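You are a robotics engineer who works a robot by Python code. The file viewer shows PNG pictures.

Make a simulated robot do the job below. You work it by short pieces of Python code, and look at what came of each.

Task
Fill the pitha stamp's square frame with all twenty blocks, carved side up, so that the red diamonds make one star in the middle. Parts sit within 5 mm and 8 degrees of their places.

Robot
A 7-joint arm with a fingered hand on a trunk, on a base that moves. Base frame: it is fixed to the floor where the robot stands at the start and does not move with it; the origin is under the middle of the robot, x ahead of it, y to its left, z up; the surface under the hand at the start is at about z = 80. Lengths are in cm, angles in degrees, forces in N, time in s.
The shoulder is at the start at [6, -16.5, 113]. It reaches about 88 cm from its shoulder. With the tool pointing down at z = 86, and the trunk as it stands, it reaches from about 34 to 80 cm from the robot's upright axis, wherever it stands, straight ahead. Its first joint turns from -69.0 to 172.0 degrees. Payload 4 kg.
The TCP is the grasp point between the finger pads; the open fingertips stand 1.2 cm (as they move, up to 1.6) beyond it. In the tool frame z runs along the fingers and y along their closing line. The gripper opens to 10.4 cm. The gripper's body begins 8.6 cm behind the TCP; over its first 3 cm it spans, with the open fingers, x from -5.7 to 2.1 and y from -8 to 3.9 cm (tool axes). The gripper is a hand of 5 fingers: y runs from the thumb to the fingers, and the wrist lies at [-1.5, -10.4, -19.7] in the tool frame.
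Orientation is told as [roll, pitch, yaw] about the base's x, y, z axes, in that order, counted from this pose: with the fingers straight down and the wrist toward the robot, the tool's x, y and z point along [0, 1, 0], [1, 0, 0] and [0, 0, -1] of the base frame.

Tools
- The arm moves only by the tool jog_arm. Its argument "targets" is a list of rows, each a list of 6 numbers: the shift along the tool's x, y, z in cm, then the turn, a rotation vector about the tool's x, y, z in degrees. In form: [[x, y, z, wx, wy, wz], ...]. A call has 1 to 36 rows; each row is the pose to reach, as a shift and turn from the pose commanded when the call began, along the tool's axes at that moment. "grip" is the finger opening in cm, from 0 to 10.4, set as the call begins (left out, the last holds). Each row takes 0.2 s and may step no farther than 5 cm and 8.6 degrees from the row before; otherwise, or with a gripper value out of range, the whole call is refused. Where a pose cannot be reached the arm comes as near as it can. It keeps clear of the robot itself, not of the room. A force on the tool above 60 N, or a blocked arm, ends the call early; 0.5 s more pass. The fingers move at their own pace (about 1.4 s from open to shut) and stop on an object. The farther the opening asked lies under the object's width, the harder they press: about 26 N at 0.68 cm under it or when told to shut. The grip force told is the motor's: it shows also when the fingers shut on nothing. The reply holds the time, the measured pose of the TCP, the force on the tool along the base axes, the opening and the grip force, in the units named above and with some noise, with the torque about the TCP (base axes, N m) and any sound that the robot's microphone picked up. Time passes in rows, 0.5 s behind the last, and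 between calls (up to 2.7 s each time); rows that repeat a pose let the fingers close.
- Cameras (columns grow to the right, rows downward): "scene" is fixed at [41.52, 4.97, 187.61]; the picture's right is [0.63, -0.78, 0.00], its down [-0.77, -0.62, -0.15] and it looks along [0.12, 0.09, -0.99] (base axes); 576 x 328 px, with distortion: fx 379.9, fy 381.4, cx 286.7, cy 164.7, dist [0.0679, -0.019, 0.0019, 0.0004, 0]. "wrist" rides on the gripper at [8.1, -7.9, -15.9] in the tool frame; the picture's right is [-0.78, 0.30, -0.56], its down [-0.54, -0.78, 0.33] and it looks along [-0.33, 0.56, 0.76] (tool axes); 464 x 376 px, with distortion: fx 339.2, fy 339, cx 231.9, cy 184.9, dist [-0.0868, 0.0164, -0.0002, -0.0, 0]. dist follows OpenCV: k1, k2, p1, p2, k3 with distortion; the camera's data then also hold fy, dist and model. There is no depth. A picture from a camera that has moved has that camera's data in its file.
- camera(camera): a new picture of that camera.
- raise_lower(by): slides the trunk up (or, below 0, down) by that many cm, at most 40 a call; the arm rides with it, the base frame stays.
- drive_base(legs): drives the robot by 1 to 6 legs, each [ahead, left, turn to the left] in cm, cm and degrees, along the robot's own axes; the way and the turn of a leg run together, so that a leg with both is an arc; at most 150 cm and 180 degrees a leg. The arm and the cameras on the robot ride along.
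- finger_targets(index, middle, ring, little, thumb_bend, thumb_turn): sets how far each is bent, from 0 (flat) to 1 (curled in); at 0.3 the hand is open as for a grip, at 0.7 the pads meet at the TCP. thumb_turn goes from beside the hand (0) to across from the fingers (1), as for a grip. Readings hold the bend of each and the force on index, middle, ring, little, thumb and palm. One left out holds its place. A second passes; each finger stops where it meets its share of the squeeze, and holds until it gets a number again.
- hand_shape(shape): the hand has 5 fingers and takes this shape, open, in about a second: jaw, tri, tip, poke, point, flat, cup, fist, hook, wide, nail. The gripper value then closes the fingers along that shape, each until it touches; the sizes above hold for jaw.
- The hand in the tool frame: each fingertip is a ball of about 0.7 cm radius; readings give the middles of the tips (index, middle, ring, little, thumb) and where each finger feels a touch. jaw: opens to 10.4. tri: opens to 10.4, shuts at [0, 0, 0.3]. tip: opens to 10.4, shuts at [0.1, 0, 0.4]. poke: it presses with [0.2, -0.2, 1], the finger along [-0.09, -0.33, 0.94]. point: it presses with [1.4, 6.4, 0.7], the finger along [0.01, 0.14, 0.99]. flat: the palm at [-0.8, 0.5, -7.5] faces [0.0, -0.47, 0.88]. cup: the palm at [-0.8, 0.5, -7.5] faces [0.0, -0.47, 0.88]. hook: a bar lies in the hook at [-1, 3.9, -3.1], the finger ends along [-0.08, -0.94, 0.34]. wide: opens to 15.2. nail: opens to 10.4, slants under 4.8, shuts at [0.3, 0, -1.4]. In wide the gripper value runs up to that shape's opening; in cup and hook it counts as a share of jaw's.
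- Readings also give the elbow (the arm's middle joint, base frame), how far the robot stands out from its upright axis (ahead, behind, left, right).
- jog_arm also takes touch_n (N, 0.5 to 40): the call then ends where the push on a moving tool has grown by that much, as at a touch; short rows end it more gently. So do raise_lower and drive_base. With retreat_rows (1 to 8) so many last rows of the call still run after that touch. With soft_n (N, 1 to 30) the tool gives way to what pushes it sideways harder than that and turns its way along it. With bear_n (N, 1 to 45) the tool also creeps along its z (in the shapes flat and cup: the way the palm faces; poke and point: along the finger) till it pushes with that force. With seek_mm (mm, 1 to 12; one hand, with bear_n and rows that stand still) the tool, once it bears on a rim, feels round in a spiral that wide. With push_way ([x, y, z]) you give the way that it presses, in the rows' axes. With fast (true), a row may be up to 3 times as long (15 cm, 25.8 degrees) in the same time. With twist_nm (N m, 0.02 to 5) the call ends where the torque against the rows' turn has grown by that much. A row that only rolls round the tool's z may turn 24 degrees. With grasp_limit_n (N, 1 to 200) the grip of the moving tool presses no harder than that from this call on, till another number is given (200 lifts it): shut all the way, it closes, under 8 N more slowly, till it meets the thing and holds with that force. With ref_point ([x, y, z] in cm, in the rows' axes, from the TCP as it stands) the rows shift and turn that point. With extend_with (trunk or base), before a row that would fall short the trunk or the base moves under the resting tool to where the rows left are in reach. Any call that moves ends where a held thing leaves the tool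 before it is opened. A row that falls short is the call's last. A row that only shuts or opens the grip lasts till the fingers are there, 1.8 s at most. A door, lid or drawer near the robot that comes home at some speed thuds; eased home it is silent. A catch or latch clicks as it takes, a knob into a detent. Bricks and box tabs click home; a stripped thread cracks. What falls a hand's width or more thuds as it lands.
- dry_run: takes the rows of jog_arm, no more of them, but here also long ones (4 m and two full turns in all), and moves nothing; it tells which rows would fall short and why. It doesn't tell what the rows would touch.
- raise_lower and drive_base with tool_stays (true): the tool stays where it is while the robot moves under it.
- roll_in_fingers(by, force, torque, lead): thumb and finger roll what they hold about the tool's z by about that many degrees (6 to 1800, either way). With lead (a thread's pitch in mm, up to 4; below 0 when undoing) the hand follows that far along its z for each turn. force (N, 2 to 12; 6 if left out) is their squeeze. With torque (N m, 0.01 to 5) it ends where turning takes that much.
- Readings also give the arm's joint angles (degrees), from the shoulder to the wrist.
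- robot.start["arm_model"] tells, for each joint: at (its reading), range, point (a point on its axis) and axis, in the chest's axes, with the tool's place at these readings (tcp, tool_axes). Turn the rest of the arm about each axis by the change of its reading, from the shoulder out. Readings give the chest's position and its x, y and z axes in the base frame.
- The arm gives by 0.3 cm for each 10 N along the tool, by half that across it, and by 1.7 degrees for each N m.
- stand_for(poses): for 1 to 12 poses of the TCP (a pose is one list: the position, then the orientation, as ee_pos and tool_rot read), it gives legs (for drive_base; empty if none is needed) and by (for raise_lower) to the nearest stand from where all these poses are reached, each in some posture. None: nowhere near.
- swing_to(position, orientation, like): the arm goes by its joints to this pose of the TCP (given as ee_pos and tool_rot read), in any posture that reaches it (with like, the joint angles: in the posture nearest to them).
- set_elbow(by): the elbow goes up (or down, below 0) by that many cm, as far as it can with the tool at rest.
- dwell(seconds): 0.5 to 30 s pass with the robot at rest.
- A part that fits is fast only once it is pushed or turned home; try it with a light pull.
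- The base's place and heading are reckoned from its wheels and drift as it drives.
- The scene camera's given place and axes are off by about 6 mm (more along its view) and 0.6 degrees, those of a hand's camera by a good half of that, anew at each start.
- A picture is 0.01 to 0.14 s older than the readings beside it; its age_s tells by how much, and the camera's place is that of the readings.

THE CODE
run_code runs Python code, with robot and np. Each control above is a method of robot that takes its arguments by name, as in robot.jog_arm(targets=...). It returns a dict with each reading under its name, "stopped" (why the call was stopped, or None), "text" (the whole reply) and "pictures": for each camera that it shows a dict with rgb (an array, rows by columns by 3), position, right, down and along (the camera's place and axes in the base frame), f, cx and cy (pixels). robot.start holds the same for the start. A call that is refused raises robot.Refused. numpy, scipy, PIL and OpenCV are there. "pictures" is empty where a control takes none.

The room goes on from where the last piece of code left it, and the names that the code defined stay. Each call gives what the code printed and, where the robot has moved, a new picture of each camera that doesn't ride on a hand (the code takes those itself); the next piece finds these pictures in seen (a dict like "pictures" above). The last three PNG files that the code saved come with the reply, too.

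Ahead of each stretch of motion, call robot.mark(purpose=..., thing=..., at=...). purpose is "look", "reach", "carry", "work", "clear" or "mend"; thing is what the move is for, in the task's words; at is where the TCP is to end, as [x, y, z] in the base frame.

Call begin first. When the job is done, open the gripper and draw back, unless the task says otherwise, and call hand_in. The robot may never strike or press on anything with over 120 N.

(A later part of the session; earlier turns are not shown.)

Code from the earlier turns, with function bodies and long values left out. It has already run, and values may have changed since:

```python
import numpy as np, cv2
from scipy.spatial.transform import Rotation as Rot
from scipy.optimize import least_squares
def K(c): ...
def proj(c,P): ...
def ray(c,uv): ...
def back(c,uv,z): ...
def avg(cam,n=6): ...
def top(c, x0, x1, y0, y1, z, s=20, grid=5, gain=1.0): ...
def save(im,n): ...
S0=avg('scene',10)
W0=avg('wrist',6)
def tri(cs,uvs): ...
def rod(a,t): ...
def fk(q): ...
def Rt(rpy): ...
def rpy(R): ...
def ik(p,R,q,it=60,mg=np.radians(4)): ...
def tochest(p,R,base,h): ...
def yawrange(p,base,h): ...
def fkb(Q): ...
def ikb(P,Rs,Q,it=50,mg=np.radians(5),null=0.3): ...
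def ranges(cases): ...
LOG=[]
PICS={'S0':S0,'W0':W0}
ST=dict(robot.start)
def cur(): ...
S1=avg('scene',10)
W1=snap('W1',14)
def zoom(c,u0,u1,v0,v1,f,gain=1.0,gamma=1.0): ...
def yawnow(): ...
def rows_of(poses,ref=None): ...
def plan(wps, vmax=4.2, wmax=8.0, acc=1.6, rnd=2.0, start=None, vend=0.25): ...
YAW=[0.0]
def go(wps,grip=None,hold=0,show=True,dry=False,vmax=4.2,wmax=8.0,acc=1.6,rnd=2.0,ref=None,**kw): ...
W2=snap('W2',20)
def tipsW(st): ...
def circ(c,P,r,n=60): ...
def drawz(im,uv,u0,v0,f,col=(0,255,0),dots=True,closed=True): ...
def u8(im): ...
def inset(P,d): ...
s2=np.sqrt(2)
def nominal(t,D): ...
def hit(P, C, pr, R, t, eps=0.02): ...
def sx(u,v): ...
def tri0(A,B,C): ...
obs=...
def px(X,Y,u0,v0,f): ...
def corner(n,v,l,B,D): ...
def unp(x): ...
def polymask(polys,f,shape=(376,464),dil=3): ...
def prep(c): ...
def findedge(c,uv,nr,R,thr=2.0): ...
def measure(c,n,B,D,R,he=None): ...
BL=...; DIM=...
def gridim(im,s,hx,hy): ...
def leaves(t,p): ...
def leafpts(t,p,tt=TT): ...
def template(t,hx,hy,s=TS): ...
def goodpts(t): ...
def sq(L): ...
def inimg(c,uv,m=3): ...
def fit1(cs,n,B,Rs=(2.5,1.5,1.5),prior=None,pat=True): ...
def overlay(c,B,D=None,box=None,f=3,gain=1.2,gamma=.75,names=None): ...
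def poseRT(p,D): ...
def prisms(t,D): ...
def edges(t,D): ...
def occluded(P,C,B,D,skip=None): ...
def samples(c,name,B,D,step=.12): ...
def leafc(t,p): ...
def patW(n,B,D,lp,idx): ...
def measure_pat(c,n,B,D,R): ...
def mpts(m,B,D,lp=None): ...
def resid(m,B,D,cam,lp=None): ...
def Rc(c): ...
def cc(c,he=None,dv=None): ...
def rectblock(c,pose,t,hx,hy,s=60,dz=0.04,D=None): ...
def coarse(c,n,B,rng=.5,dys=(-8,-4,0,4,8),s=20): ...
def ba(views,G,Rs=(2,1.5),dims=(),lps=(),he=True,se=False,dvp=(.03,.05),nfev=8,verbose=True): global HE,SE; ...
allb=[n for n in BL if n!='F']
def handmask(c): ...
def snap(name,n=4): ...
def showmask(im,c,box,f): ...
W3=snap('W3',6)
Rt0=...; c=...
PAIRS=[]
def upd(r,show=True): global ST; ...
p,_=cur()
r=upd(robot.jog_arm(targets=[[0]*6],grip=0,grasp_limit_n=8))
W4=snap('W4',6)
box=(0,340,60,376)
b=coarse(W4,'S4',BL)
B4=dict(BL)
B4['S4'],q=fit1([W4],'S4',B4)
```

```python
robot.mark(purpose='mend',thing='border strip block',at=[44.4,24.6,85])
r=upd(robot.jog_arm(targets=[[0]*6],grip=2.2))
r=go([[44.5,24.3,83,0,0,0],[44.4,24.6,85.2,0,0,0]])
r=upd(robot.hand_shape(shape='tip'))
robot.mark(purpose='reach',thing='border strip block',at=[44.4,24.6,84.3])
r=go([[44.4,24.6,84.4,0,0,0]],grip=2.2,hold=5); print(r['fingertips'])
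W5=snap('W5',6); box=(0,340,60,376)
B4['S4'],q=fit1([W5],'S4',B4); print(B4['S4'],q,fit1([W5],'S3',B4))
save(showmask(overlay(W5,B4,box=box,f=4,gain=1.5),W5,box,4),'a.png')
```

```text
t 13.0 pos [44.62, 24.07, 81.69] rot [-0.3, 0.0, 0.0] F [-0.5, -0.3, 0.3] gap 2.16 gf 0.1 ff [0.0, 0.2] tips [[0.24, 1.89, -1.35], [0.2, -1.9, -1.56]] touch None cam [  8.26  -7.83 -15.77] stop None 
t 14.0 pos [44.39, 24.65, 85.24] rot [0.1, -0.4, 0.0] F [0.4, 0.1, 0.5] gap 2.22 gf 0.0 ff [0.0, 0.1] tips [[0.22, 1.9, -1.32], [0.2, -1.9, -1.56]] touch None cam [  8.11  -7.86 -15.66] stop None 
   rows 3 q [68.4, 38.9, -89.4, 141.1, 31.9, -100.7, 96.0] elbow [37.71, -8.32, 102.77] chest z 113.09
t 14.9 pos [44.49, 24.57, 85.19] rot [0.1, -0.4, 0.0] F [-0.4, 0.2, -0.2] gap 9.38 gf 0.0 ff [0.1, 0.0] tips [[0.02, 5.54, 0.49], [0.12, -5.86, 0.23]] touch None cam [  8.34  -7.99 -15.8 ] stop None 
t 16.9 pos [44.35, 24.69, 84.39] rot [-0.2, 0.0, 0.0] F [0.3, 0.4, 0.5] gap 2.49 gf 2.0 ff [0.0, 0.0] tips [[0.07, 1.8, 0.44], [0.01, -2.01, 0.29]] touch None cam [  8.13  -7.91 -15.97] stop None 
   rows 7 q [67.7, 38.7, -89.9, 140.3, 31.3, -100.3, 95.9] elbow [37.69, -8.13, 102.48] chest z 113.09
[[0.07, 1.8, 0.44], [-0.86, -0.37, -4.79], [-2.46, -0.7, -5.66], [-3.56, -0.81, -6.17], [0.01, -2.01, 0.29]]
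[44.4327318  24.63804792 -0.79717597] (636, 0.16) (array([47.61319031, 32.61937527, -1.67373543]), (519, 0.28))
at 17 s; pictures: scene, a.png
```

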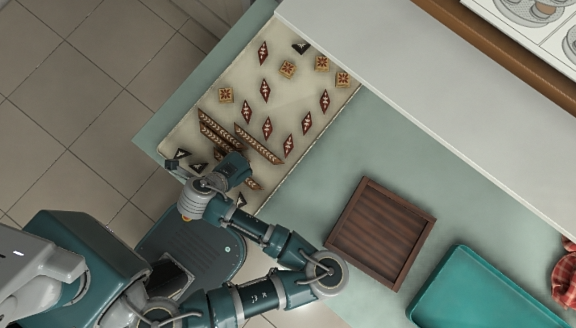

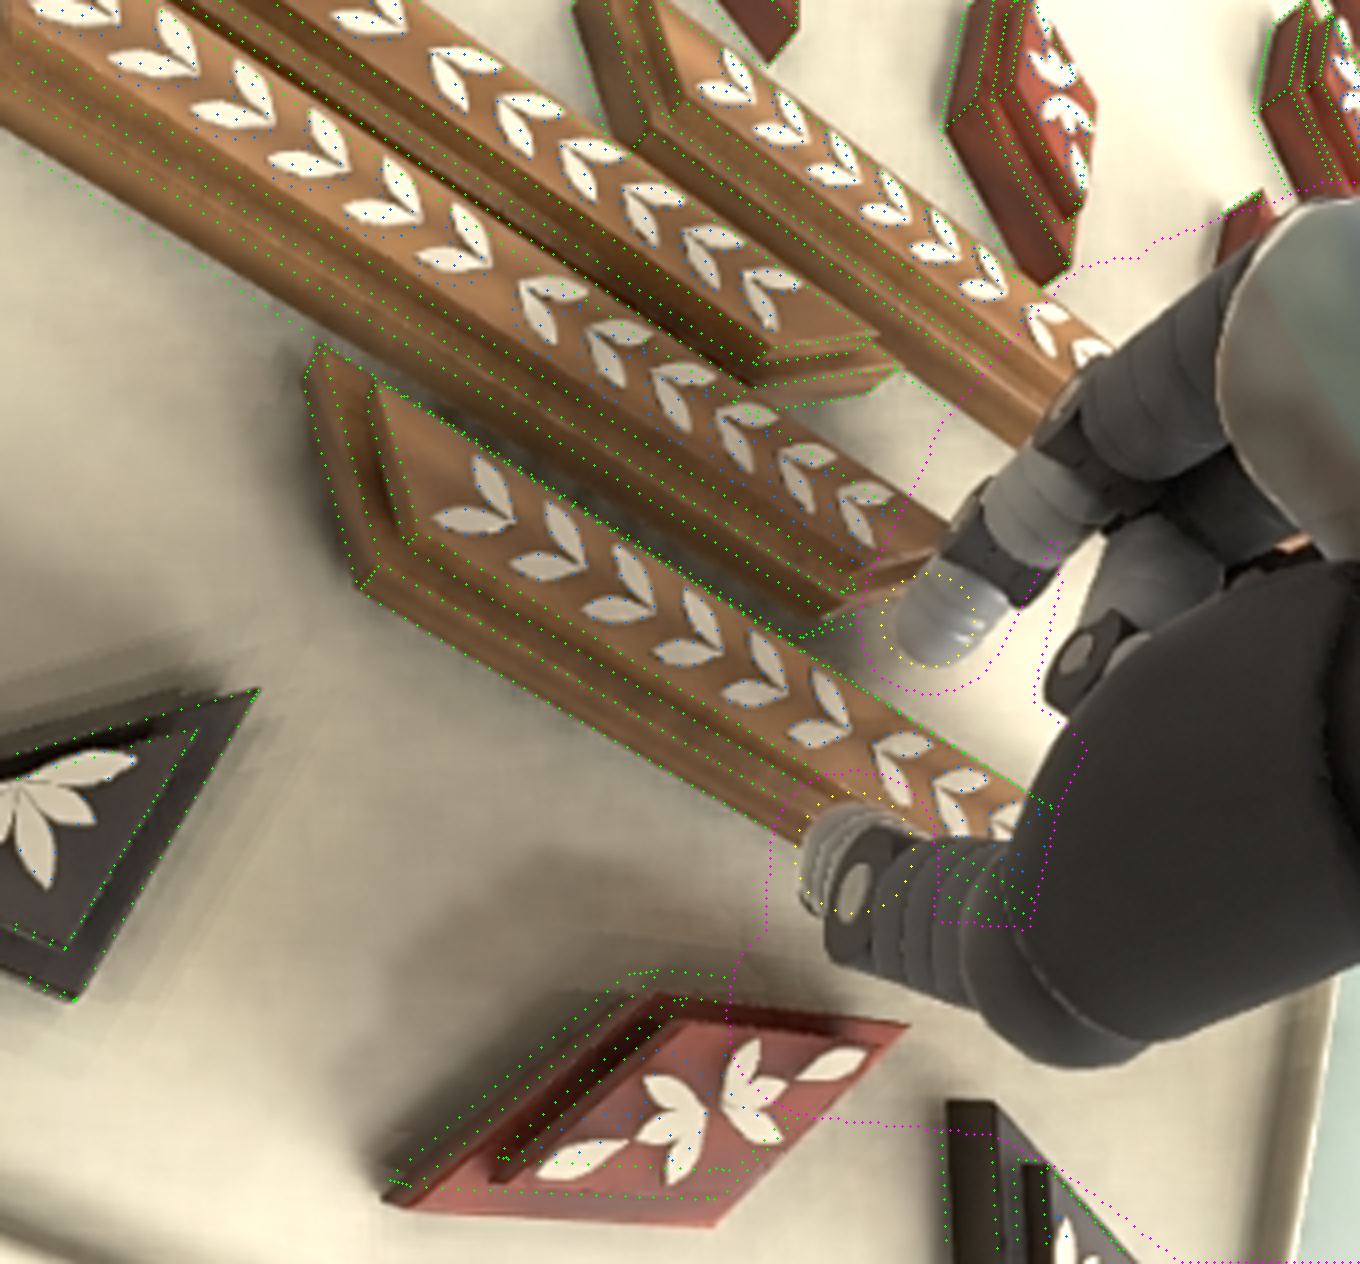

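```python
def handmask(c):
    T=proj(cc(c,None,np.zeros(6)),tipsW(c['st'])); m=np.zeros((376,464),np.uint8); I=lambda p:tuple(int(round(v)) for v in p)
    cv2.fillPoly(m,[np.round(np.array([(1090,540),(1100,370),(1240,235),(1290,200),(1400,190),(1856,470),(1856,1264),(1360,1264),(1360,970),(1150,1045),(1085,1072),(1030,1055),(975,1015),(965,930),(1010,850),(1040,760),(1075,715),(1042,690),(1050,635),(1085,590)])/4+[0,60]).astype(np.int32)],1)
    di=T[0]-[232,215]; dt=T[4]-[214,273]
    cv2.line(m,I(T[0]+[1.5,.5]),I([249,196]+.75*di),1,22); cv2.line(m,I([249,196]+.75*di),I([274,170]+.4*di),1,30); cv2.line(m,I([274,170]+.4*di),I([300,145]),1,36)
    cv2.line(m,I(T[4]+[0,1.5]),I([222,284]+.8*dt),1,29); cv2.line(m,I([223,286]+.8*dt),I([258,293]+.35*dt),1,38)
    c['mask']=cv2.dilate(m,np.ones((5,5),np.uint8))>0
handmask(W5)
def track(c,B,names,rng=.5,verbose=True,minn=.55,cs=None):
    out={}
    for n in names:
        if n[0]!='F':
            b=coarse(c,n,B,rng)
            if b[0]<minn:
                if verbose: print(n,'not seen',round(b[0],2))
                continue
            p,q=fit1(cs or [c],n,{**B,n:b[1]})
        else: b=[1]; p,q=fit1(cs or [c],n,B,Rs=(4,2.5,1.5))
        out[n]=p
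        if verbose: print(n,round(b[0],2),p.round(2),'d',(p-B[n]).round(2),q)
    return out
BL['S4']=B4['S4']; o=track(W5,BL,['S4','S3','S2','S1','D8','T2','D4','D3']); 
for n in('S4','S3','D8'): BL[n]=o[n]
M0=np.mean([p[0] for p in PAIRS],0); print(M0)
x,y,a=BL['S4']
r=go([[x+.05,y-.04,83.1,0,0,a]],touch_n=2.5,hold=1)
r=upd(robot.jog_arm(targets=[[0]*6],grip=0,grasp_limit_n=8))
W6=snap('W6',6); box=(0,340,60,376)
o=track(W6,BL,['S4','S3','S2','S1','D8','T2'])
save(showmask(overlay(W6,{**BL,**o},box=box,f=4,gain=1.5),W6,box,4),'a.png')
```

```text
S4 0.77 [44.43 24.64 -0.79] d [ 0.   -0.    0.01] (632, 0.16)
S3 0.73 [47.85 32.56  0.77] d [0.27 0.02 0.97] (805, 0.2)
S2 0.8 [50.49 35.52 -0.3 ] d [ 0.13  0.01 -0.13] (731, 0.19)
S1 0.82 [53.77 24.78 -0.28] d [ 0.14 -0.05 -0.05] (549, 0.21)
D8 0.87 [ 38.82  24.74 -50.73] d [-0.3  -0.1  -0.73] (423, 0.2)
T2 0.88 [  38.44   33.49 -133.28] d [ 0.   -0.01  0.11] (194, 0.11)
D4 0.81 [59.57 25.49 33.07] d [ 0.2  -0.09  0.26] (432, 0.19)
D3 0.83 [59.6  33.38 45.76] d [ 0.21 -0.01  0.08] (383, 0.19)
[  8.18037895  -7.90552917 -15.77734291]
t 17.9 pos [44.41, 24.48, 83.09] rot [-0.1, 0.0, -0.5] F [0.8, -0.4, 0.6] gap 2.01 gf 0.1 ff [0.1, 0.0] tips [[0.1, 1.78, 0.35], [0.05, -1.82, 0.23]] touch None cam [  8.21  -7.81 -15.87] stop None 
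   rows 3 q [66.9, 38.9, -92.0, 139.4, 28.9, -98.9, 96.8] elbow [37.33, -8.38, 101.8] chest z 113.13
t 19.2 pos [44.39, 24.47, 83.07] rot [-0.1, 0.1, -0.5] F [-0.3, 0.7, -0.3] gap 1.08 gf 7.4 ff [7.3, 7.0] tips [[0.11, 1.11, 0.39], [0.06, -1.44, 0.28]] touch [[0.08, 0.67, 0.41], None, None, None, [0.03, -0.92, 0.29]] cam [  8.21  -7.82 -15.86] stop None 
S4 0.75 [44.35 24.57  1.26] d [-0.08 -0.06  2.05] (578, 0.19)
S3 0.73 [47.98 32.47  0.92] d [ 0.13 -0.08  0.14] (782, 0.19)
S2 0.81 [50.61 35.43 -0.17] d [ 0.25 -0.08  0.  ] (668, 0.22)
S1 0.82 [53.91 24.7  -0.15] d [ 0.28 -0.13  0.07] (547, 0.22)
D8 0.88 [ 38.96  24.66 -50.79] d [ 0.13 -0.08 -0.06] (426, 0.21)
T2 0.87 [  38.58   33.4  -133.21] d [ 0.14 -0.1   0.18] (190, 0.09)
at 19 s; pictures: scene, a.png
```

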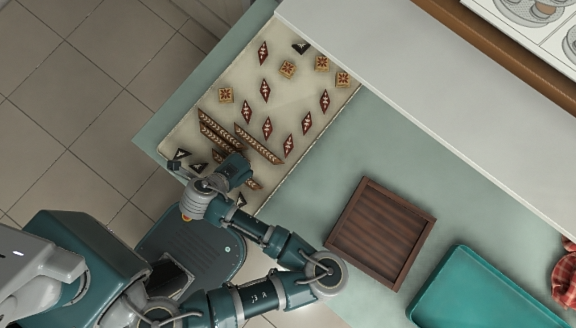

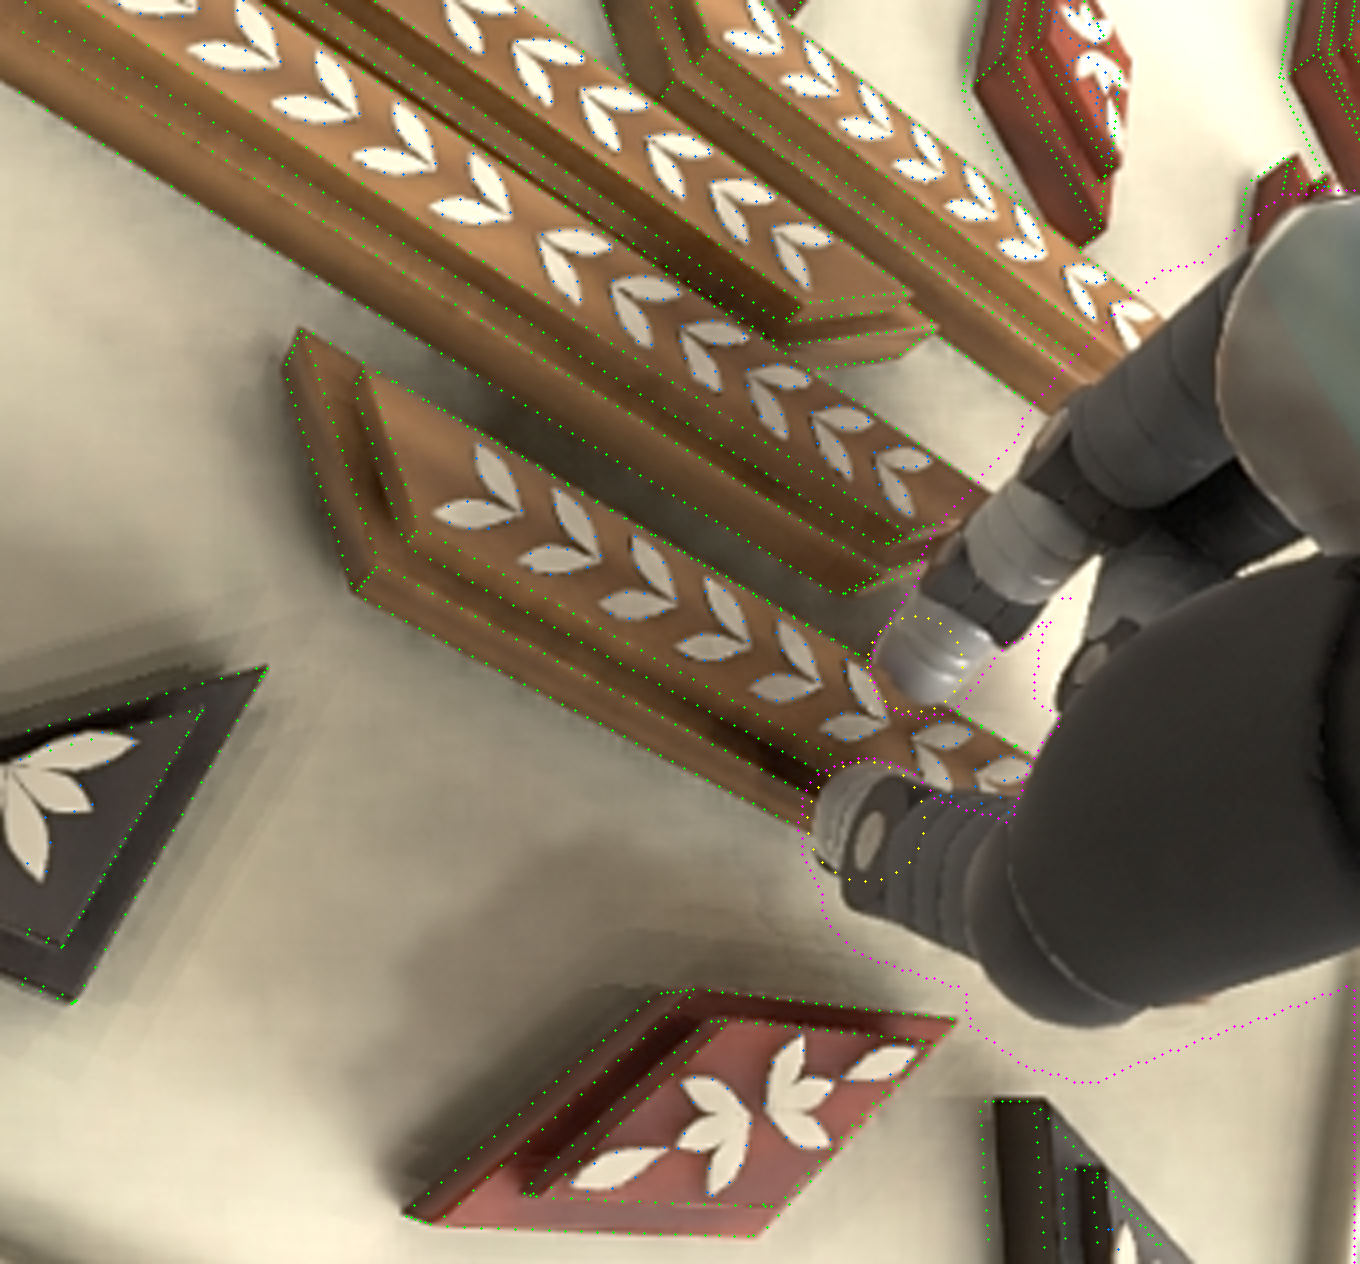

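```python
MM=np.mean([p[1] for p in PAIRS],0); U,_,V=np.linalg.svd(MM); MM=U@V; M0=np.array([8.15,-7.9,-15.83])
def fixst(c):
    R=Rc(c).T@MM; c['st']=dict(c['st']); c['st'].setdefault('raw',(c['st']['ee_pos'],c['st']['tool_rot'])); c['st']['tool_rot']=rpy(R); c['st']['ee_pos']=c['position']-R@M0
for k,c in PICS.items():
    if k[0]=='W': fixst(c)
def snap(name,n=5):
    c=avg('wrist',n); c['st']={k:v for k,v in ST.items() if k not in('pictures','text')}; fixst(c); PICS[name]=c; handmask(c); return c
def tool(c):
    dv=c.get('dv',np.zeros(6)); return c['st']['ee_pos']+dv[:3],Rot.from_rotvec(np.radians(dv[3:])).as_matrix()@Rt(c['st']['tool_rot'])
def showmask(im,c,box,f):
    u0,u1,v0,v1=box
    for k in cv2.findContours(c['mask'].astype(np.uint8),cv2.RETR_LIST,cv2.CHAIN_APPROX_NONE)[0]: drawz(im,k[::4,0],u0,v0,f,(255,0,255))
    T=tipsW(c['st'])
    for i,r in((0,.7),(4,.8)): drawz(im,circ(cc(c,None,np.zeros(6)),T[i],r,24),u0,v0,f,(255,255,0))
    return im
def visible(c,B,names):
    k=cc(c); out=[]
    for n in names:
        R,t=poseRT(B[n],DIM); P=edges(n[0],DIM); P=np.r_[P[:,0],P.mean(1),.25*P[:,0]+.75*P[:,1],.75*P[:,0]+.25*P[:,1]]@R.T+t
        if inimg(c,proj(k,P)).mean()>.1 and np.linalg.norm(t-k['position'])<60: out.append(n)
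    return out
def locate(c,B,names,Rs=(3,2,1.5),pr=(.15,.25),verbose=True):
    names=visible(c,B,names); c['dv']=np.zeros(6); ds=[]
    for n in names:
        if n[0]!='F':
            b=coarse(c,n,B,.4,dys=(0,))
            if b[0]>.65: ds.append(B[n][:2]-b[1][:2])
    if ds: c['dv'][:2]=np.median(ds,0)
    elif names==['F']: Rs=(6,4)+tuple(Rs)
    sg=np.array([pr[0]]*3+[pr[1]]*3)
    for R in Rs:
        ms=[m for n in names for m in (measure(c,n,B,DIM,R),measure_pat(c,n,B,DIM,R)) if m and len(m['w'])>3]
        P=np.concatenate([mpts(m,B,DIM) for m in ms]); uv,nr,w=[np.concatenate([m[k] for m in ms]) for k in('uv','nr','w')]
        def f(x):
            r=((proj(cc(c,None,x),P)-uv)*nr).sum(1)*w; s=R/4; return np.r_[np.sign(r)*s*np.sqrt(np.log1p((r/s)**2)),x/sg*1.2]
        o=least_squares(f,c['dv']); c['dv']=o.x
    if verbose: print('loc',names,'dv',o.x.round(2),'n',len(w),'med',np.median(np.abs(o.fun[:-6])).round(2))
    return names
def p6(R,t):
    e=Rot.from_matrix(R).as_euler('xyz',degrees=True); return np.array([t[0],t[1],e[2],t[2],e[0],e[1]])
def toTool(c,p):
    pt,Rtl=tool(c); R,t=poseRT(p,DIM); return Rtl.T@R,Rtl.T@(t-pt)
def fromTool(pose,H): return p6(pose[1]@H[0],pose[0]+pose[1]@H[1])
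def heldfit(c,n,H,B=None,prior=(.5,.5,5,.06,2,2),crs=True):
    B=dict(B or {}); B[n]=fromTool(tool(c),H); p0=B[n].copy(); sc=1
    if crs: sc,B[n]=coarse(c,n,B,.4,dys=(-6,-3,0,3,6))
    p,q=fit1([c],n,B,prior=prior); print('held',n,round(sc,2),p.round(2),'d',(p-p0).round(2),q); return p,toTool(c,p)
VIEWS=[(W1,list(BL)),(W2,allb),(W3,allb),(S0,allb),(S1,['F']),(W0,['F'])]
G=dict(BL); G['S4']=np.array([44.79,24.64,-.03]); G['S3']=np.array([47.58,32.53,-.2]); G['D8']=np.array([39.12,24.84,-50.])
TIPOBS=obs[:2]+[(W5,0,(933/4-.4,620/4+60-.4)),(W3,0,(622/9+180-.45,400/9+160-.45)),(W3,4,(447/9+180-.45,955/9+160-.45))]+obs[2:]
sd,sl=ba(VIEWS,G,Rs=(2,1.5),dims=list(DIM),lps='DSQT',se=True,dvp=(.08,.12))
for n in G:
    if n not in('S4','S3','D8'): BL[n]=G[n].copy()
stat=[n for n in BL if n not in('S4','S3','D8')]
locate(W5,BL,stat); BL.update(track(W5,BL,['S3','D8','S4']))
locate(W6,BL,stat+['S3','D8']); BL.update(track(W6,BL,['S4']))
p=BL['S4']; H=toTool(W6,p); p,H=heldfit(W6,'S4',H,BL); print(H[1],rpy(tool(W6)[1]),tool(W6)[0])
def place_pose(kind,k,out=0.0):
    # pose of a place in the frame; k counts quarter (or eighth) turns
    a=DIM['a']; F=BL['F']
    if kind=='S': ang=90*k; r=a*(2+s2)/2+DIM['w']/2; yaw=ang
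    if kind=='Q': ang=45+90*k; r=(a*(2+s2)/2-a/2)*s2; yaw=90*k
    if kind=='T': ang=90*k; r=a*(2+s2)/2-a/s2/3; yaw=ang+180
    if kind=='D': ang=22.5+45*k; r=a*np.cos(np.pi/8); yaw=ang
    t=np.radians(ang+F[2]); return np.array([F[0]+(r+out)*np.cos(t),F[1]+(r+out)*np.sin(t),yaw+F[2]])
def tcp_for(p,H,dz=0,near=None):
    R,t=poseRT(np.array(p),DIM); Rl=R@H[0].T; pt=t+[0,0,dz]-Rl@H[1]; e=rpy(Rl)
    e[2]+=360*round(((YAW[0] if near is None else near)-e[2])/360); return np.r_[pt,e]
CUR=[None]
def go(wps,grip=None,hold=0,show=True,dry=False,vmax=4.2,wmax=8.0,acc=1.6,rnd=2.0,c=None,**kw):
    ref=tool(c) if c is not None else (ST['cam'][0]-ST['cam'][1].T@MM@M0,ST['cam'][1].T@MM)
    s=np.r_[ref[0],rpy(ref[1])]; s[5]+=360*round((YAW[0]-s[5])/360)
    O=plan(wps,vmax,wmax,acc,rnd,start=s)
    rows=rows_of([(o[:3],Rt(o[3:])) for o in O],ref); rows+=[rows[-1]]*hold
    if dry:
        print(len(rows),robot.dry_run(targets=rows[:36])['text'].split('fingertips')[0]); return
    assert len(rows)<=36,len(rows)
    if grip is not None: kw['grip']=float(grip)
    r=robot.jog_arm(targets=rows,**kw); YAW[0]=wps[-1][5]
    upd(r,show)
    if show: print('   rows',len(rows),'q',r['joint angles'],'elbow',r['elbow'],'chest z',r['chest position'][2],r.get("joints allow a turn about the tool's z of"))
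    return r
tg=place_pose('S',0,-.1); w=tcp_for(tg,H,2.0); s=np.r_[tool(W6)[0],rpy(tool(W6)[1])]; print(tg,w)
up=s+[0,0,4.5,0,0,0]; w1=w.copy(); w1[2]=up[2]
go([up,w1,w],c=W6,dry=True,rnd=3)
```

```text
HE [ 0.09  0.34  0.25  0.15  0.19 -0.12] SE [ 0.16 -0.01 -0.45 -0.06 -0.35  0.16] {'a': 4.195, 'dl': 0.053, 'e': 0.387, 'h1': 1.337, 'h2': 0.698, 'w': 2.415, 'z0': 80.658, 'hp': 0.107, 'Li': 19.266, 'Lo': 22.709, 'zr': 82.43, 'zf': 81.353, 'zt': 80.331} med 0.096 tips [ 0.1  0.3 -0.7  0.2  0.3  0.9  0.3 -1.3  0.7 -0.6 -0.3 -0.6 -0.4  1.6]
HE [ 0.09  0.33  0.25  0.16  0.18 -0.13] SE [ 0.18 -0.03 -0.44 -0.05 -0.35  0.17] {'a': 4.195, 'dl': 0.053, 'e': 0.387, 'h1': 1.337, 'h2': 0.697, 'w': 2.415, 'z0': 80.651, 'hp': 0.107, 'Li': 19.287, 'Lo': 22.733, 'zr': 82.421, 'zf': 81.339, 'zt': 80.343} med 0.095 tips [ 0.1  0.3 -0.7  0.2  0.3  0.9  0.3 -1.3  0.7 -0.6 -0.3 -0.6 -0.4  1.6]
loc ['D2', 'D3', 'D4', 'D6', 'D7', 'Q4', 'T2', 'T3', 'S1', 'S2'] dv [ 0.05  0.02 -0.19 -0.07 -0.01  0.03] n 3573 med 0.12
S3 0.77 [47.84 32.6   0.74] d [-0.01  0.04 -0.04] (797, 0.1)
D8 0.88 [ 38.91  24.88 -51.05] d [ 0.09  0.14 -0.32] (425, 0.18)
S4 0.77 [44.46 24.74 -0.85] d [ 0.03  0.1  -0.06] (629, 0.09)
loc ['D3', 'D4', 'D5', 'D6', 'D7', 'Q4', 'T2', 'T3', 'S1', 'S2', 'S3', 'D8'] dv [-0.09  0.1  -0.17  0.07  0.06  0.02] n 4465 med 0.12
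S4 0.76 [44.25 24.75  1.14] d [-0.22  0.02  1.99] (572, 0.12)
held S4 0.75 [44.22 24.75  1.09 80.67 -0.13  0.67] d [-0.03 -0.   -0.05  0.02 -0.13  0.67] (574, 0.09)
[ 0.15776166 -0.17651657  2.27925556] [-0.13341191  0.07901915 -0.53779859] [44.39595691 24.59572671 82.95233596]
[ 64.35681681 -15.8291243    7.35302611] [ 6.45248407e+01 -1.59715061e+01  8.56197556e+01  1.68722161e-02
 -5.91386509e-01  5.72508413e+00]
15 every row is in reach
at 19 s; pictures: scene
```

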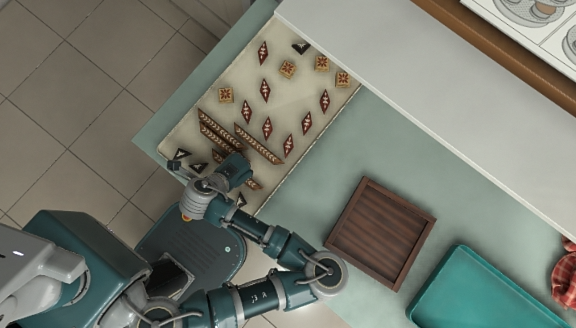

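```python
robot.mark(purpose='carry',thing='border strip block',at=[float(v) for v in w[:3].round(1)])
r=go([up,w1,w],c=W6,rnd=3,hold=1)
W7=snap('W7',8); locate(W7,BL,['F']); p,H7=heldfit(W7,'S4',H,{'F':BL['F']}); print(H7[1],tool(W7)[0],rpy(tool(W7)[1]))
box=(0,464,0,376); save(showmask(overlay(W7,{'F':BL['F'],'S4':p},box=box,f=3,gain=1.5),W7,box,3),'a.png')
```

```text
t 22.5 pos [62.05, -12.02, 87.16] rot [0.5, -0.3, 4.7] F [-0.4, 0.4, 0.2] gap 0.01 gf 0.0 ff [0.0, 0.0] tips [[0.12, 0.69, 0.48], [0.06, -0.82, 0.31]] touch None cam [  8.09  -7.84 -15.94] stop stopped in row 14: the held thing left the tool; the commanded pose is now the measured one 
   rows 16 q [73.5, 78.5, -80.6, 95.3, 76.5, -47.2, 16.5] elbow [20.74, -21.5, 110.88] chest z 113.05 [180.0, -130.0]
loc ['F'] dv [-0.13 -0.01  0.04 -0.09  0.08  0.1 ] n 284 med 0.1
held S4 0.03 [ 61.69 -12.02   9.55  85.5    0.62   0.36] d [-0.1  -0.11  3.16  0.48  0.12 -0.02] (124, 0.13)
[ 0.06301916 -0.28194784  1.79483069] [ 61.97143522 -12.07805978  87.29425556] [ 0.50796364 -0.19434653  4.75615454]
at 23 s; pictures: scene, a.png
```

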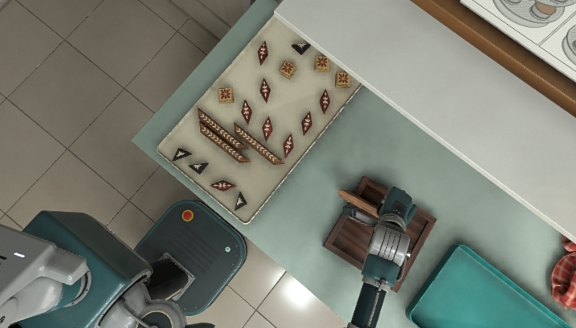

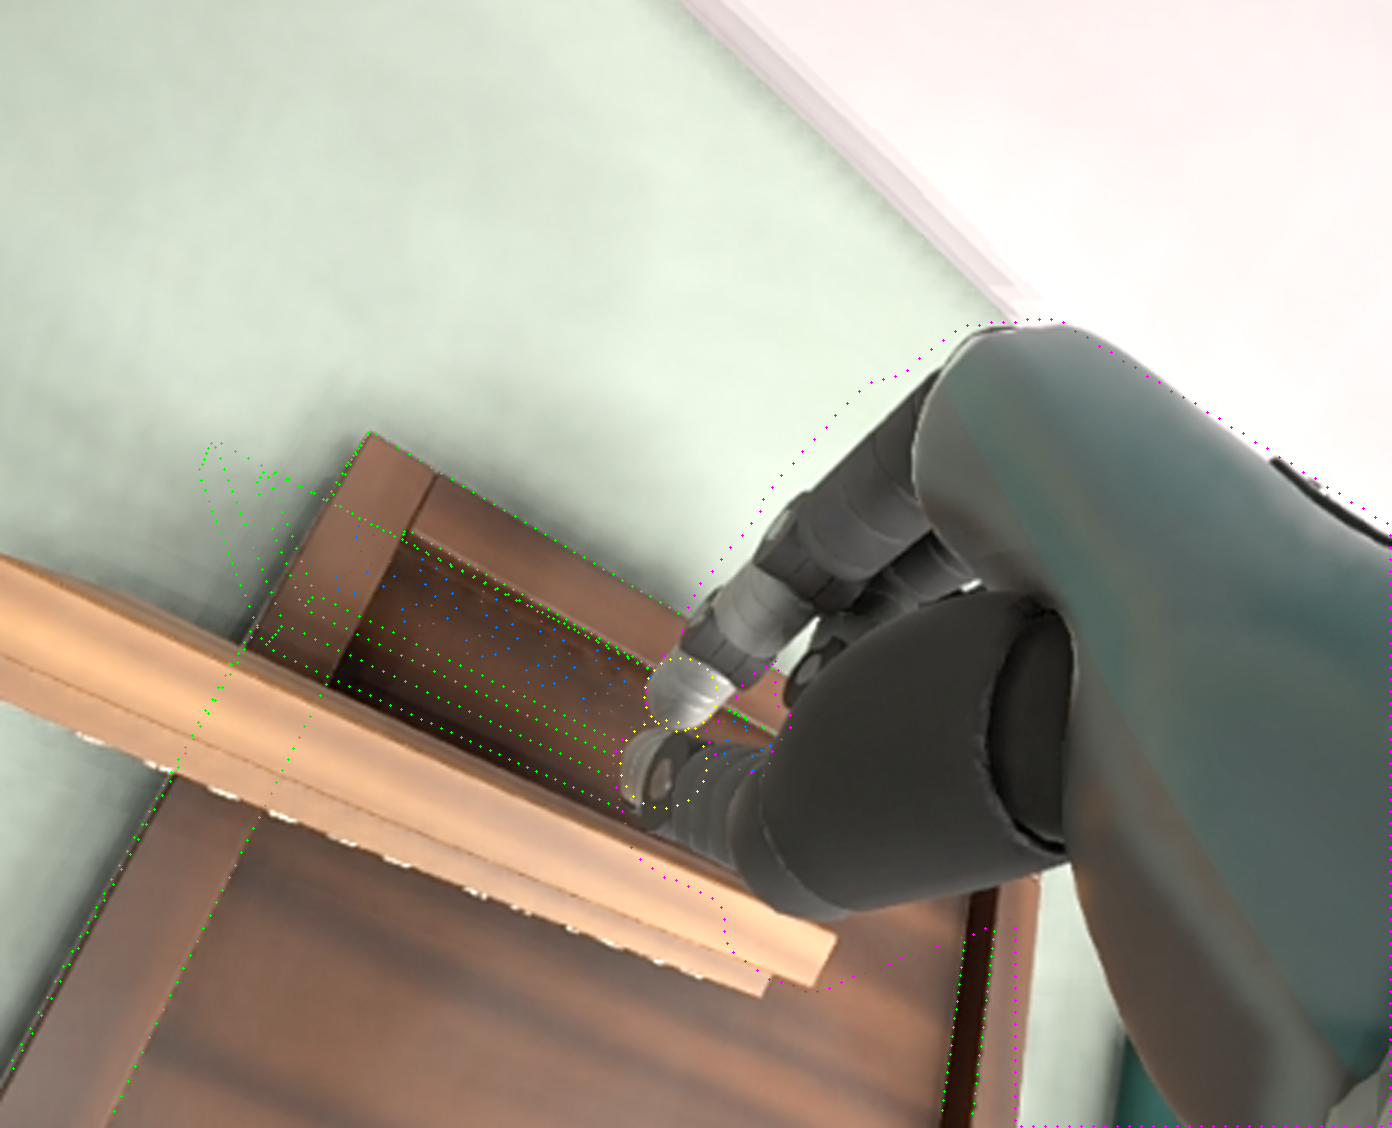

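```python
print(r['text'])
W7=snap('W7',10); S2=avg('scene',10); PICS['S2']=S2
save(zoom(S2,315,450,160,300,8,1.4,.75),'a.png')
# strip on its inner side: local +x (long side) up, local +z (carving) toward the robot
R0_=np.array([[0,0,1],[0,1,0],[-1,0,0.]]).T
def fromx(x): return p6(Rot.from_rotvec(np.radians(x[3:])).as_matrix()@R0_,x[:3])
pts=[(0,1,px(812,988,0,0,3)),(0,0,px(838,936,0,0,3)),(0,3,px(763,998,0,0,3))]
def f(x):
    B={'S4':fromx(x)}; c=cc(W7); R,t=poseRT(B['S4'],DIM)
    def cr(v,l):
        P,za,zb=prisms('S',DIM)[l//2]; return R@np.r_[P[v],(za,zb)[l%2]]+t
    r_=[proj(c,cr(v,l))-uv for v,l,uv in pts]
    for (l,uv) in((1,px(0,655,0,0,3)),(3,px(0,700,0,0,3)),(0,px(0,560,0,0,3))):
        a,b=proj(c,cr(0,l)),proj(c,cr(0,l)*.3+cr(1,l)*.7); d=(b-a)/np.linalg.norm(b-a); r_.append([d[0]*(uv-a)[1]-d[1]*(uv-a)[0]])
    return np.r_[np.concatenate(r_),(cr(3,0)[2]-DIM['zf'])*10,(x[4])/5]
o=least_squares(f,[60,-7,83.5,8,0,7]); print(o.x.round(2),o.fun.round(1)); X4=o.x
B={'F':BL['F'],'S4':fromx(X4)}; locate(W7,B,['F']); save(overlay(W7,B,f=3,gain=1.2),'b.png'); save(overlay(S2,B,box=(315,450,160,300),f=8,gain=1.4),'c.png')
```

```text
time: 22.5
ee_pos: [62.05, -12.02, 87.16]
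tool_rot: [0.5, -0.3, 4.7]
contact_force: [-0.4, 0.4, 0.2]
ft_torque: [0.02, 0.03, 0.02]
finger_gap: 0.01
grip_force: 0.0
shape: tip
bend: [0.68, 0.93, 0.95, 0.96, 0.69, 1.0]
finger forces: [0.0, 0.1, 0.0, 0.1, 0.0, 0.0]
fingertips: [[0.12, 0.69, 0.48], [-0.79, -0.3, -4.68], [-2.45, -0.73, -5.6], [-3.59, -0.84, -6.11], [0.06, -0.82, 0.31]]
joint angles: [73.5, 78.5, -80.6, 95.3, 76.5, -47.2, 16.5]
elbow: [20.74, -21.5, 110.88]
joints allow a turn about the tool's z of: [180.0, -130.0]
trunk travel left (down, up): [-62.5, 28.5]
robot x, y, heading: [6.13, 28.06, 0.1]
stands out: [60.3, 24.0, 24.0, 55.9]
chest position: [6.23, 27.62, 113.05]
chest axes: [[1.0, 0.0007, -0.001], [-0.0007, 1.0, 0.0031], [0.001, -0.0031, 1.0]]
stopped in row 14: the held thing left the tool; the commanded pose is now the measured one
[ 60.6  -10.01  82.83   4.41 -15.46   9.14] [ 0.8  0.  -1.4 -1.1  0.5  1.2 -0.4  0.2  0.1 -0.1 -3.1]
loc ['F'] dv [-0.13 -0.01  0.04 -0.08  0.08  0.1 ] n 280 med 0.1
at 23 s; pictures: a.png, b.png, c.png
```

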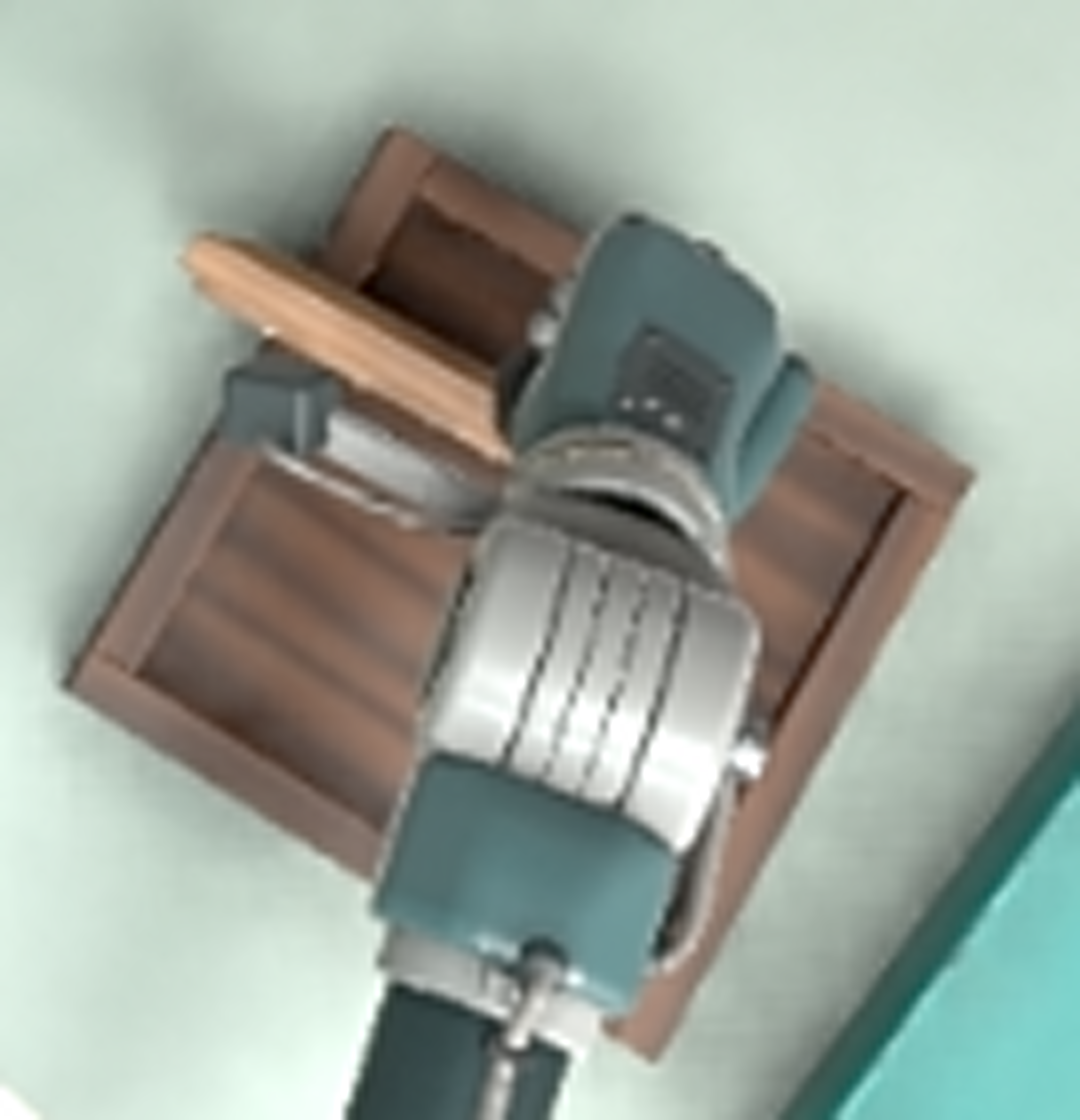

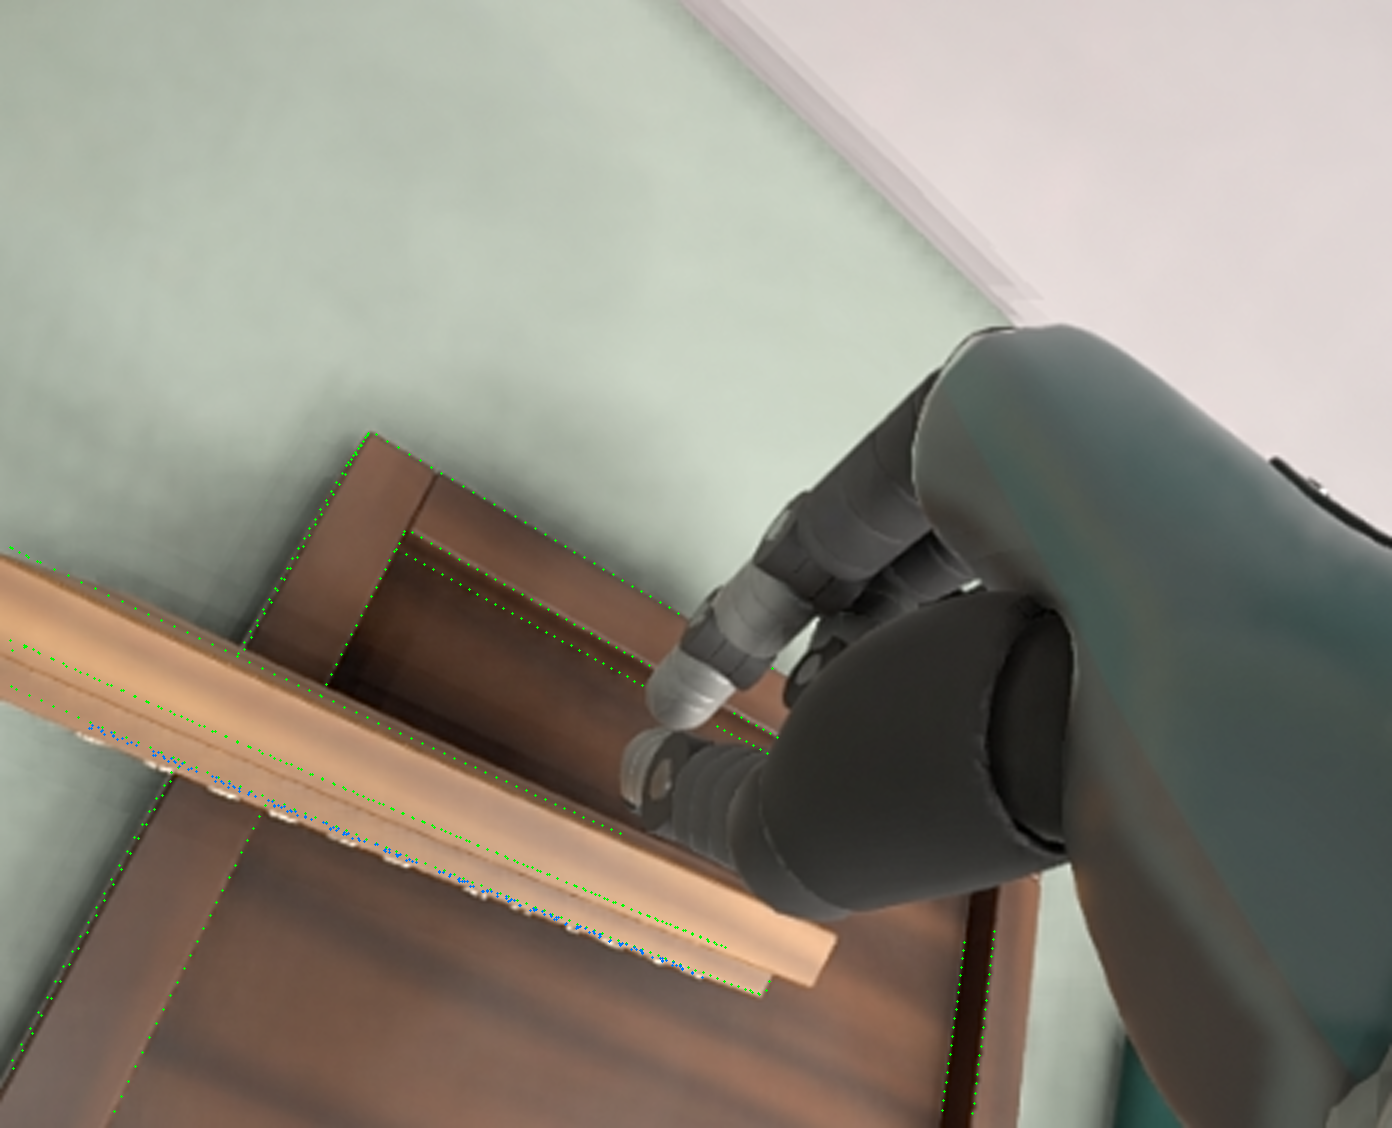

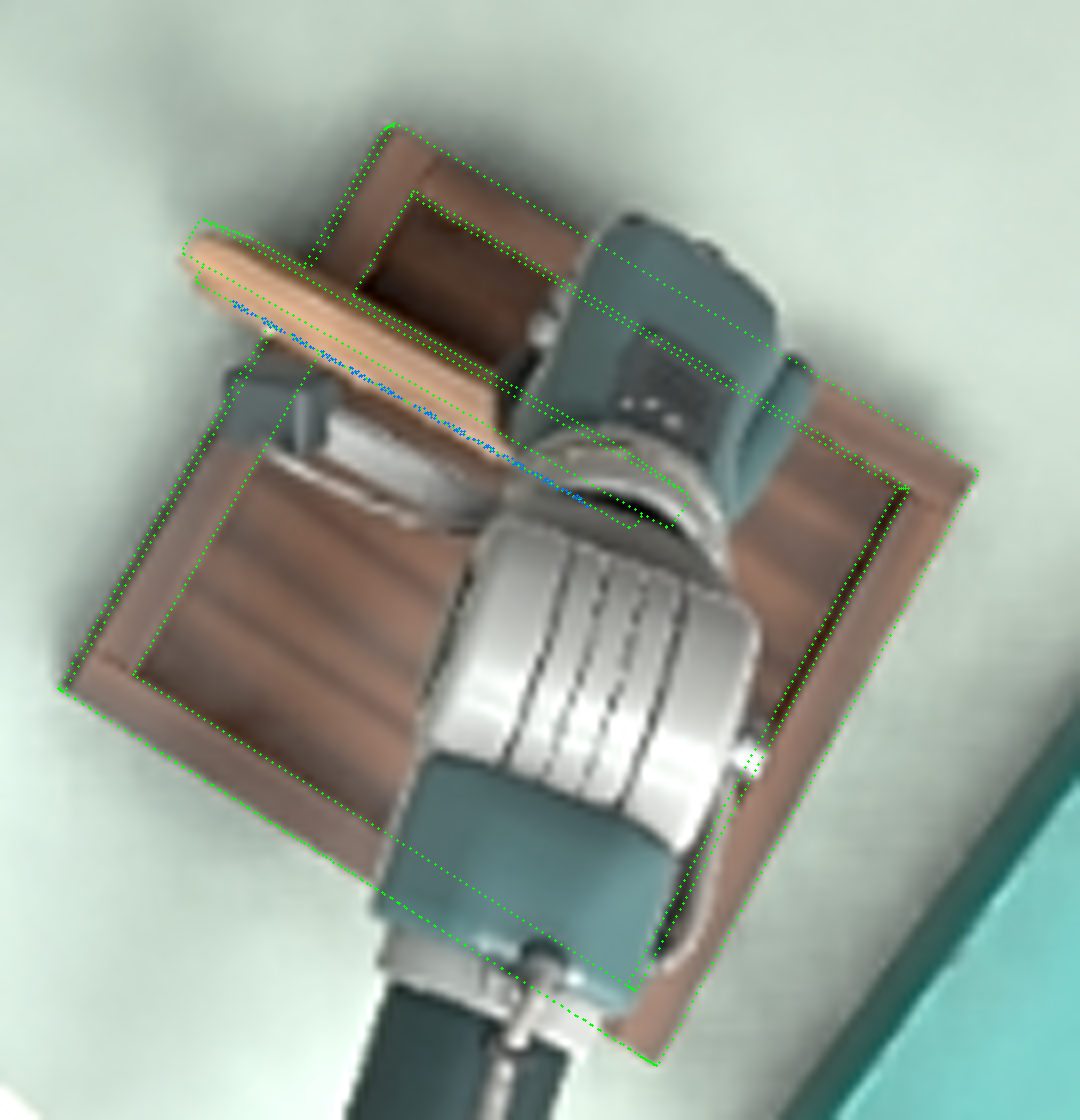

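```python
def fitside(cs,x0,Rs=(3,2,1.5),con=True):
    x=np.array(x0,float)
    for R in Rs:
        B={'F':BL['F'],'S4':fromx(x)}; ms=[m for m in (measure(c,'S4',B,DIM,R if c['f']<350 else 1.2) for c in cs) if m]; cams=[cc(m['c']) for m in ms]
        def f(x):
            B={'S4':fromx(x)}; r=np.concatenate([resid(m,B,DIM,k) for m,k in zip(ms,cams)]); s=R/4
            Rb,t=poseRT(B['S4'],DIM); cr=lambda v,l:Rb@np.r_[prisms('S',DIM)[l//2][0][v],prisms('S',DIM)[l//2][1+l%2]]+t
            return np.r_[np.sign(r)*s*np.sqrt(np.log1p((r/s)**2)),np.concatenate([proj(cc(W7),cr(v,l))-uv for v,l,uv in pts]),(min(cr(3,1)[2],cr(3,3)[2])-DIM['zf'])*5]
        o=least_squares(f,x); x=o.x
    Rb,t=poseRT(fromx(x),DIM); print(x.round(2),(o.fun**2).sum().round(1),len(o.fun),o.fun[-7:].round(1)); return x
def f(x):
    B={'S4':fromx(x)}; c=cc(W7); R,t=poseRT(B['S4'],DIM)
    cr=lambda v,l:R@np.r_[prisms('S',DIM)[l//2][0][v],prisms('S',DIM)[l//2][1+l%2]]+t
    r_=[proj(c,cr(v,l))-uv for v,l,uv in pts]
    for (l,uv) in((1,px(0,655,0,0,3)),(3,px(0,700,0,0,3)),(0,px(0,560,0,0,3))):
        a,b=proj(c,cr(0,l)),proj(c,cr(0,l)*.3+cr(1,l)*.7); d=(b-a)/np.linalg.norm(b-a); r_.append([d[0]*(uv-a)[1]-d[1]*(uv-a)[0]])
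    return np.r_[np.concatenate(r_),(min(cr(3,1)[2],cr(3,3)[2])-DIM['zf'])*10,(x[4]+29)]
o=least_squares(f,X4); print(o.x.round(2),o.fun.round(1))
W7['mask']=W7['mask']&~polymask([[(600,830),(745,895),(800,925),(850,935),(1000,905),(1000,1128),(600,1128)]],3,dil=0)
S2['mask']=polymask([[(2520+500,1280+200),(2520+850,1280+350),(2520+760,1280+1120),(2520+350,1280+1120),(2520+430,1280+540),(2520+220,1280+440),(2520+230,1280+345),(2520+330,1280+375),(2520+500,1280+460)]],8,shape=(328,576),dil=0)
X4=fitside([W7,S2],o.x); Xb=fitside([W7,S2],[60.6,-10.01,82.83,4.41,-15.46,9.14])
B={'F':BL['F'],'S4':fromx(X4)}; save(overlay(W7,B,f=4,gain=1.0,box=(0,340,130,376)),'b.png')
Rb,t=poseRT(B['S4'],DIM); print('u',Rb[:,0].round(2),'len',Rb[:,1].round(2),'v',Rb[:,2].round(2))
for k in(0,1):
    P,za,zb=prisms('S',DIM)[k]; print((np.c_[P,[zb]*4]@Rb.T+t).round(2))
# finger joints in the tool frame, from the picture at gap 2.5
k=cc(W5,None,np.zeros(6)); pt=W5['st']['ee_pos']; Rl=Rt(W5['st']['tool_rot'])
for nm,uv,xx in(('thumb IP cap',(856,890),.85),('index DIP cap',(968,505),.75),('index PIP cap',(1062,408),.85)):
    d=Rl.T@ray(k,px(*uv,0,60,4))[0]; o_=Rl.T@(k['position']-pt); print(nm,(o_+d*(xx-o_[0])/d[0]).round(2))
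```

```text
[ 60.41 -10.04  83.84   9.47 -28.48   8.74] [ 0.1  0.1  0.7  0.6 -0.7 -0.8  0.7 -0.5 -0.1 -0.   0.5]
[ 60.29  -9.87  83.89   8.83 -26.68   9.27] 24.9 500 [-0.1 -0.1  0.1 -0.1 -1.  -0.5  0.7]
[ 60.3  -10.07  84.03  11.26 -24.4    9.31] 38.2 489 [ 0.  -0.3 -0.1 -0.3 -0.4 -0.5 -0. ]
u [-0.43 -0.18  0.88] len [-0.19  0.98  0.11] v [-0.88 -0.12 -0.46]
[[ 60.4  -19.46  83.25]
 [ 56.82  -1.02  85.34]
 [ 58.26  -2.85  83.05]
 [ 60.97 -16.78  81.47]]
[[ 59.78 -18.56  82.7 ]
 [ 56.55  -1.95  84.58]
 [ 57.5   -3.16  83.05]
 [ 60.15 -16.78  81.51]]
thumb IP cap [ 0.85 -3.08 -1.59]
index DIP cap [ 0.75  3.12 -0.71]
index PIP cap [ 0.85  3.92 -2.72]
at 23 s; pictures: b.png
```

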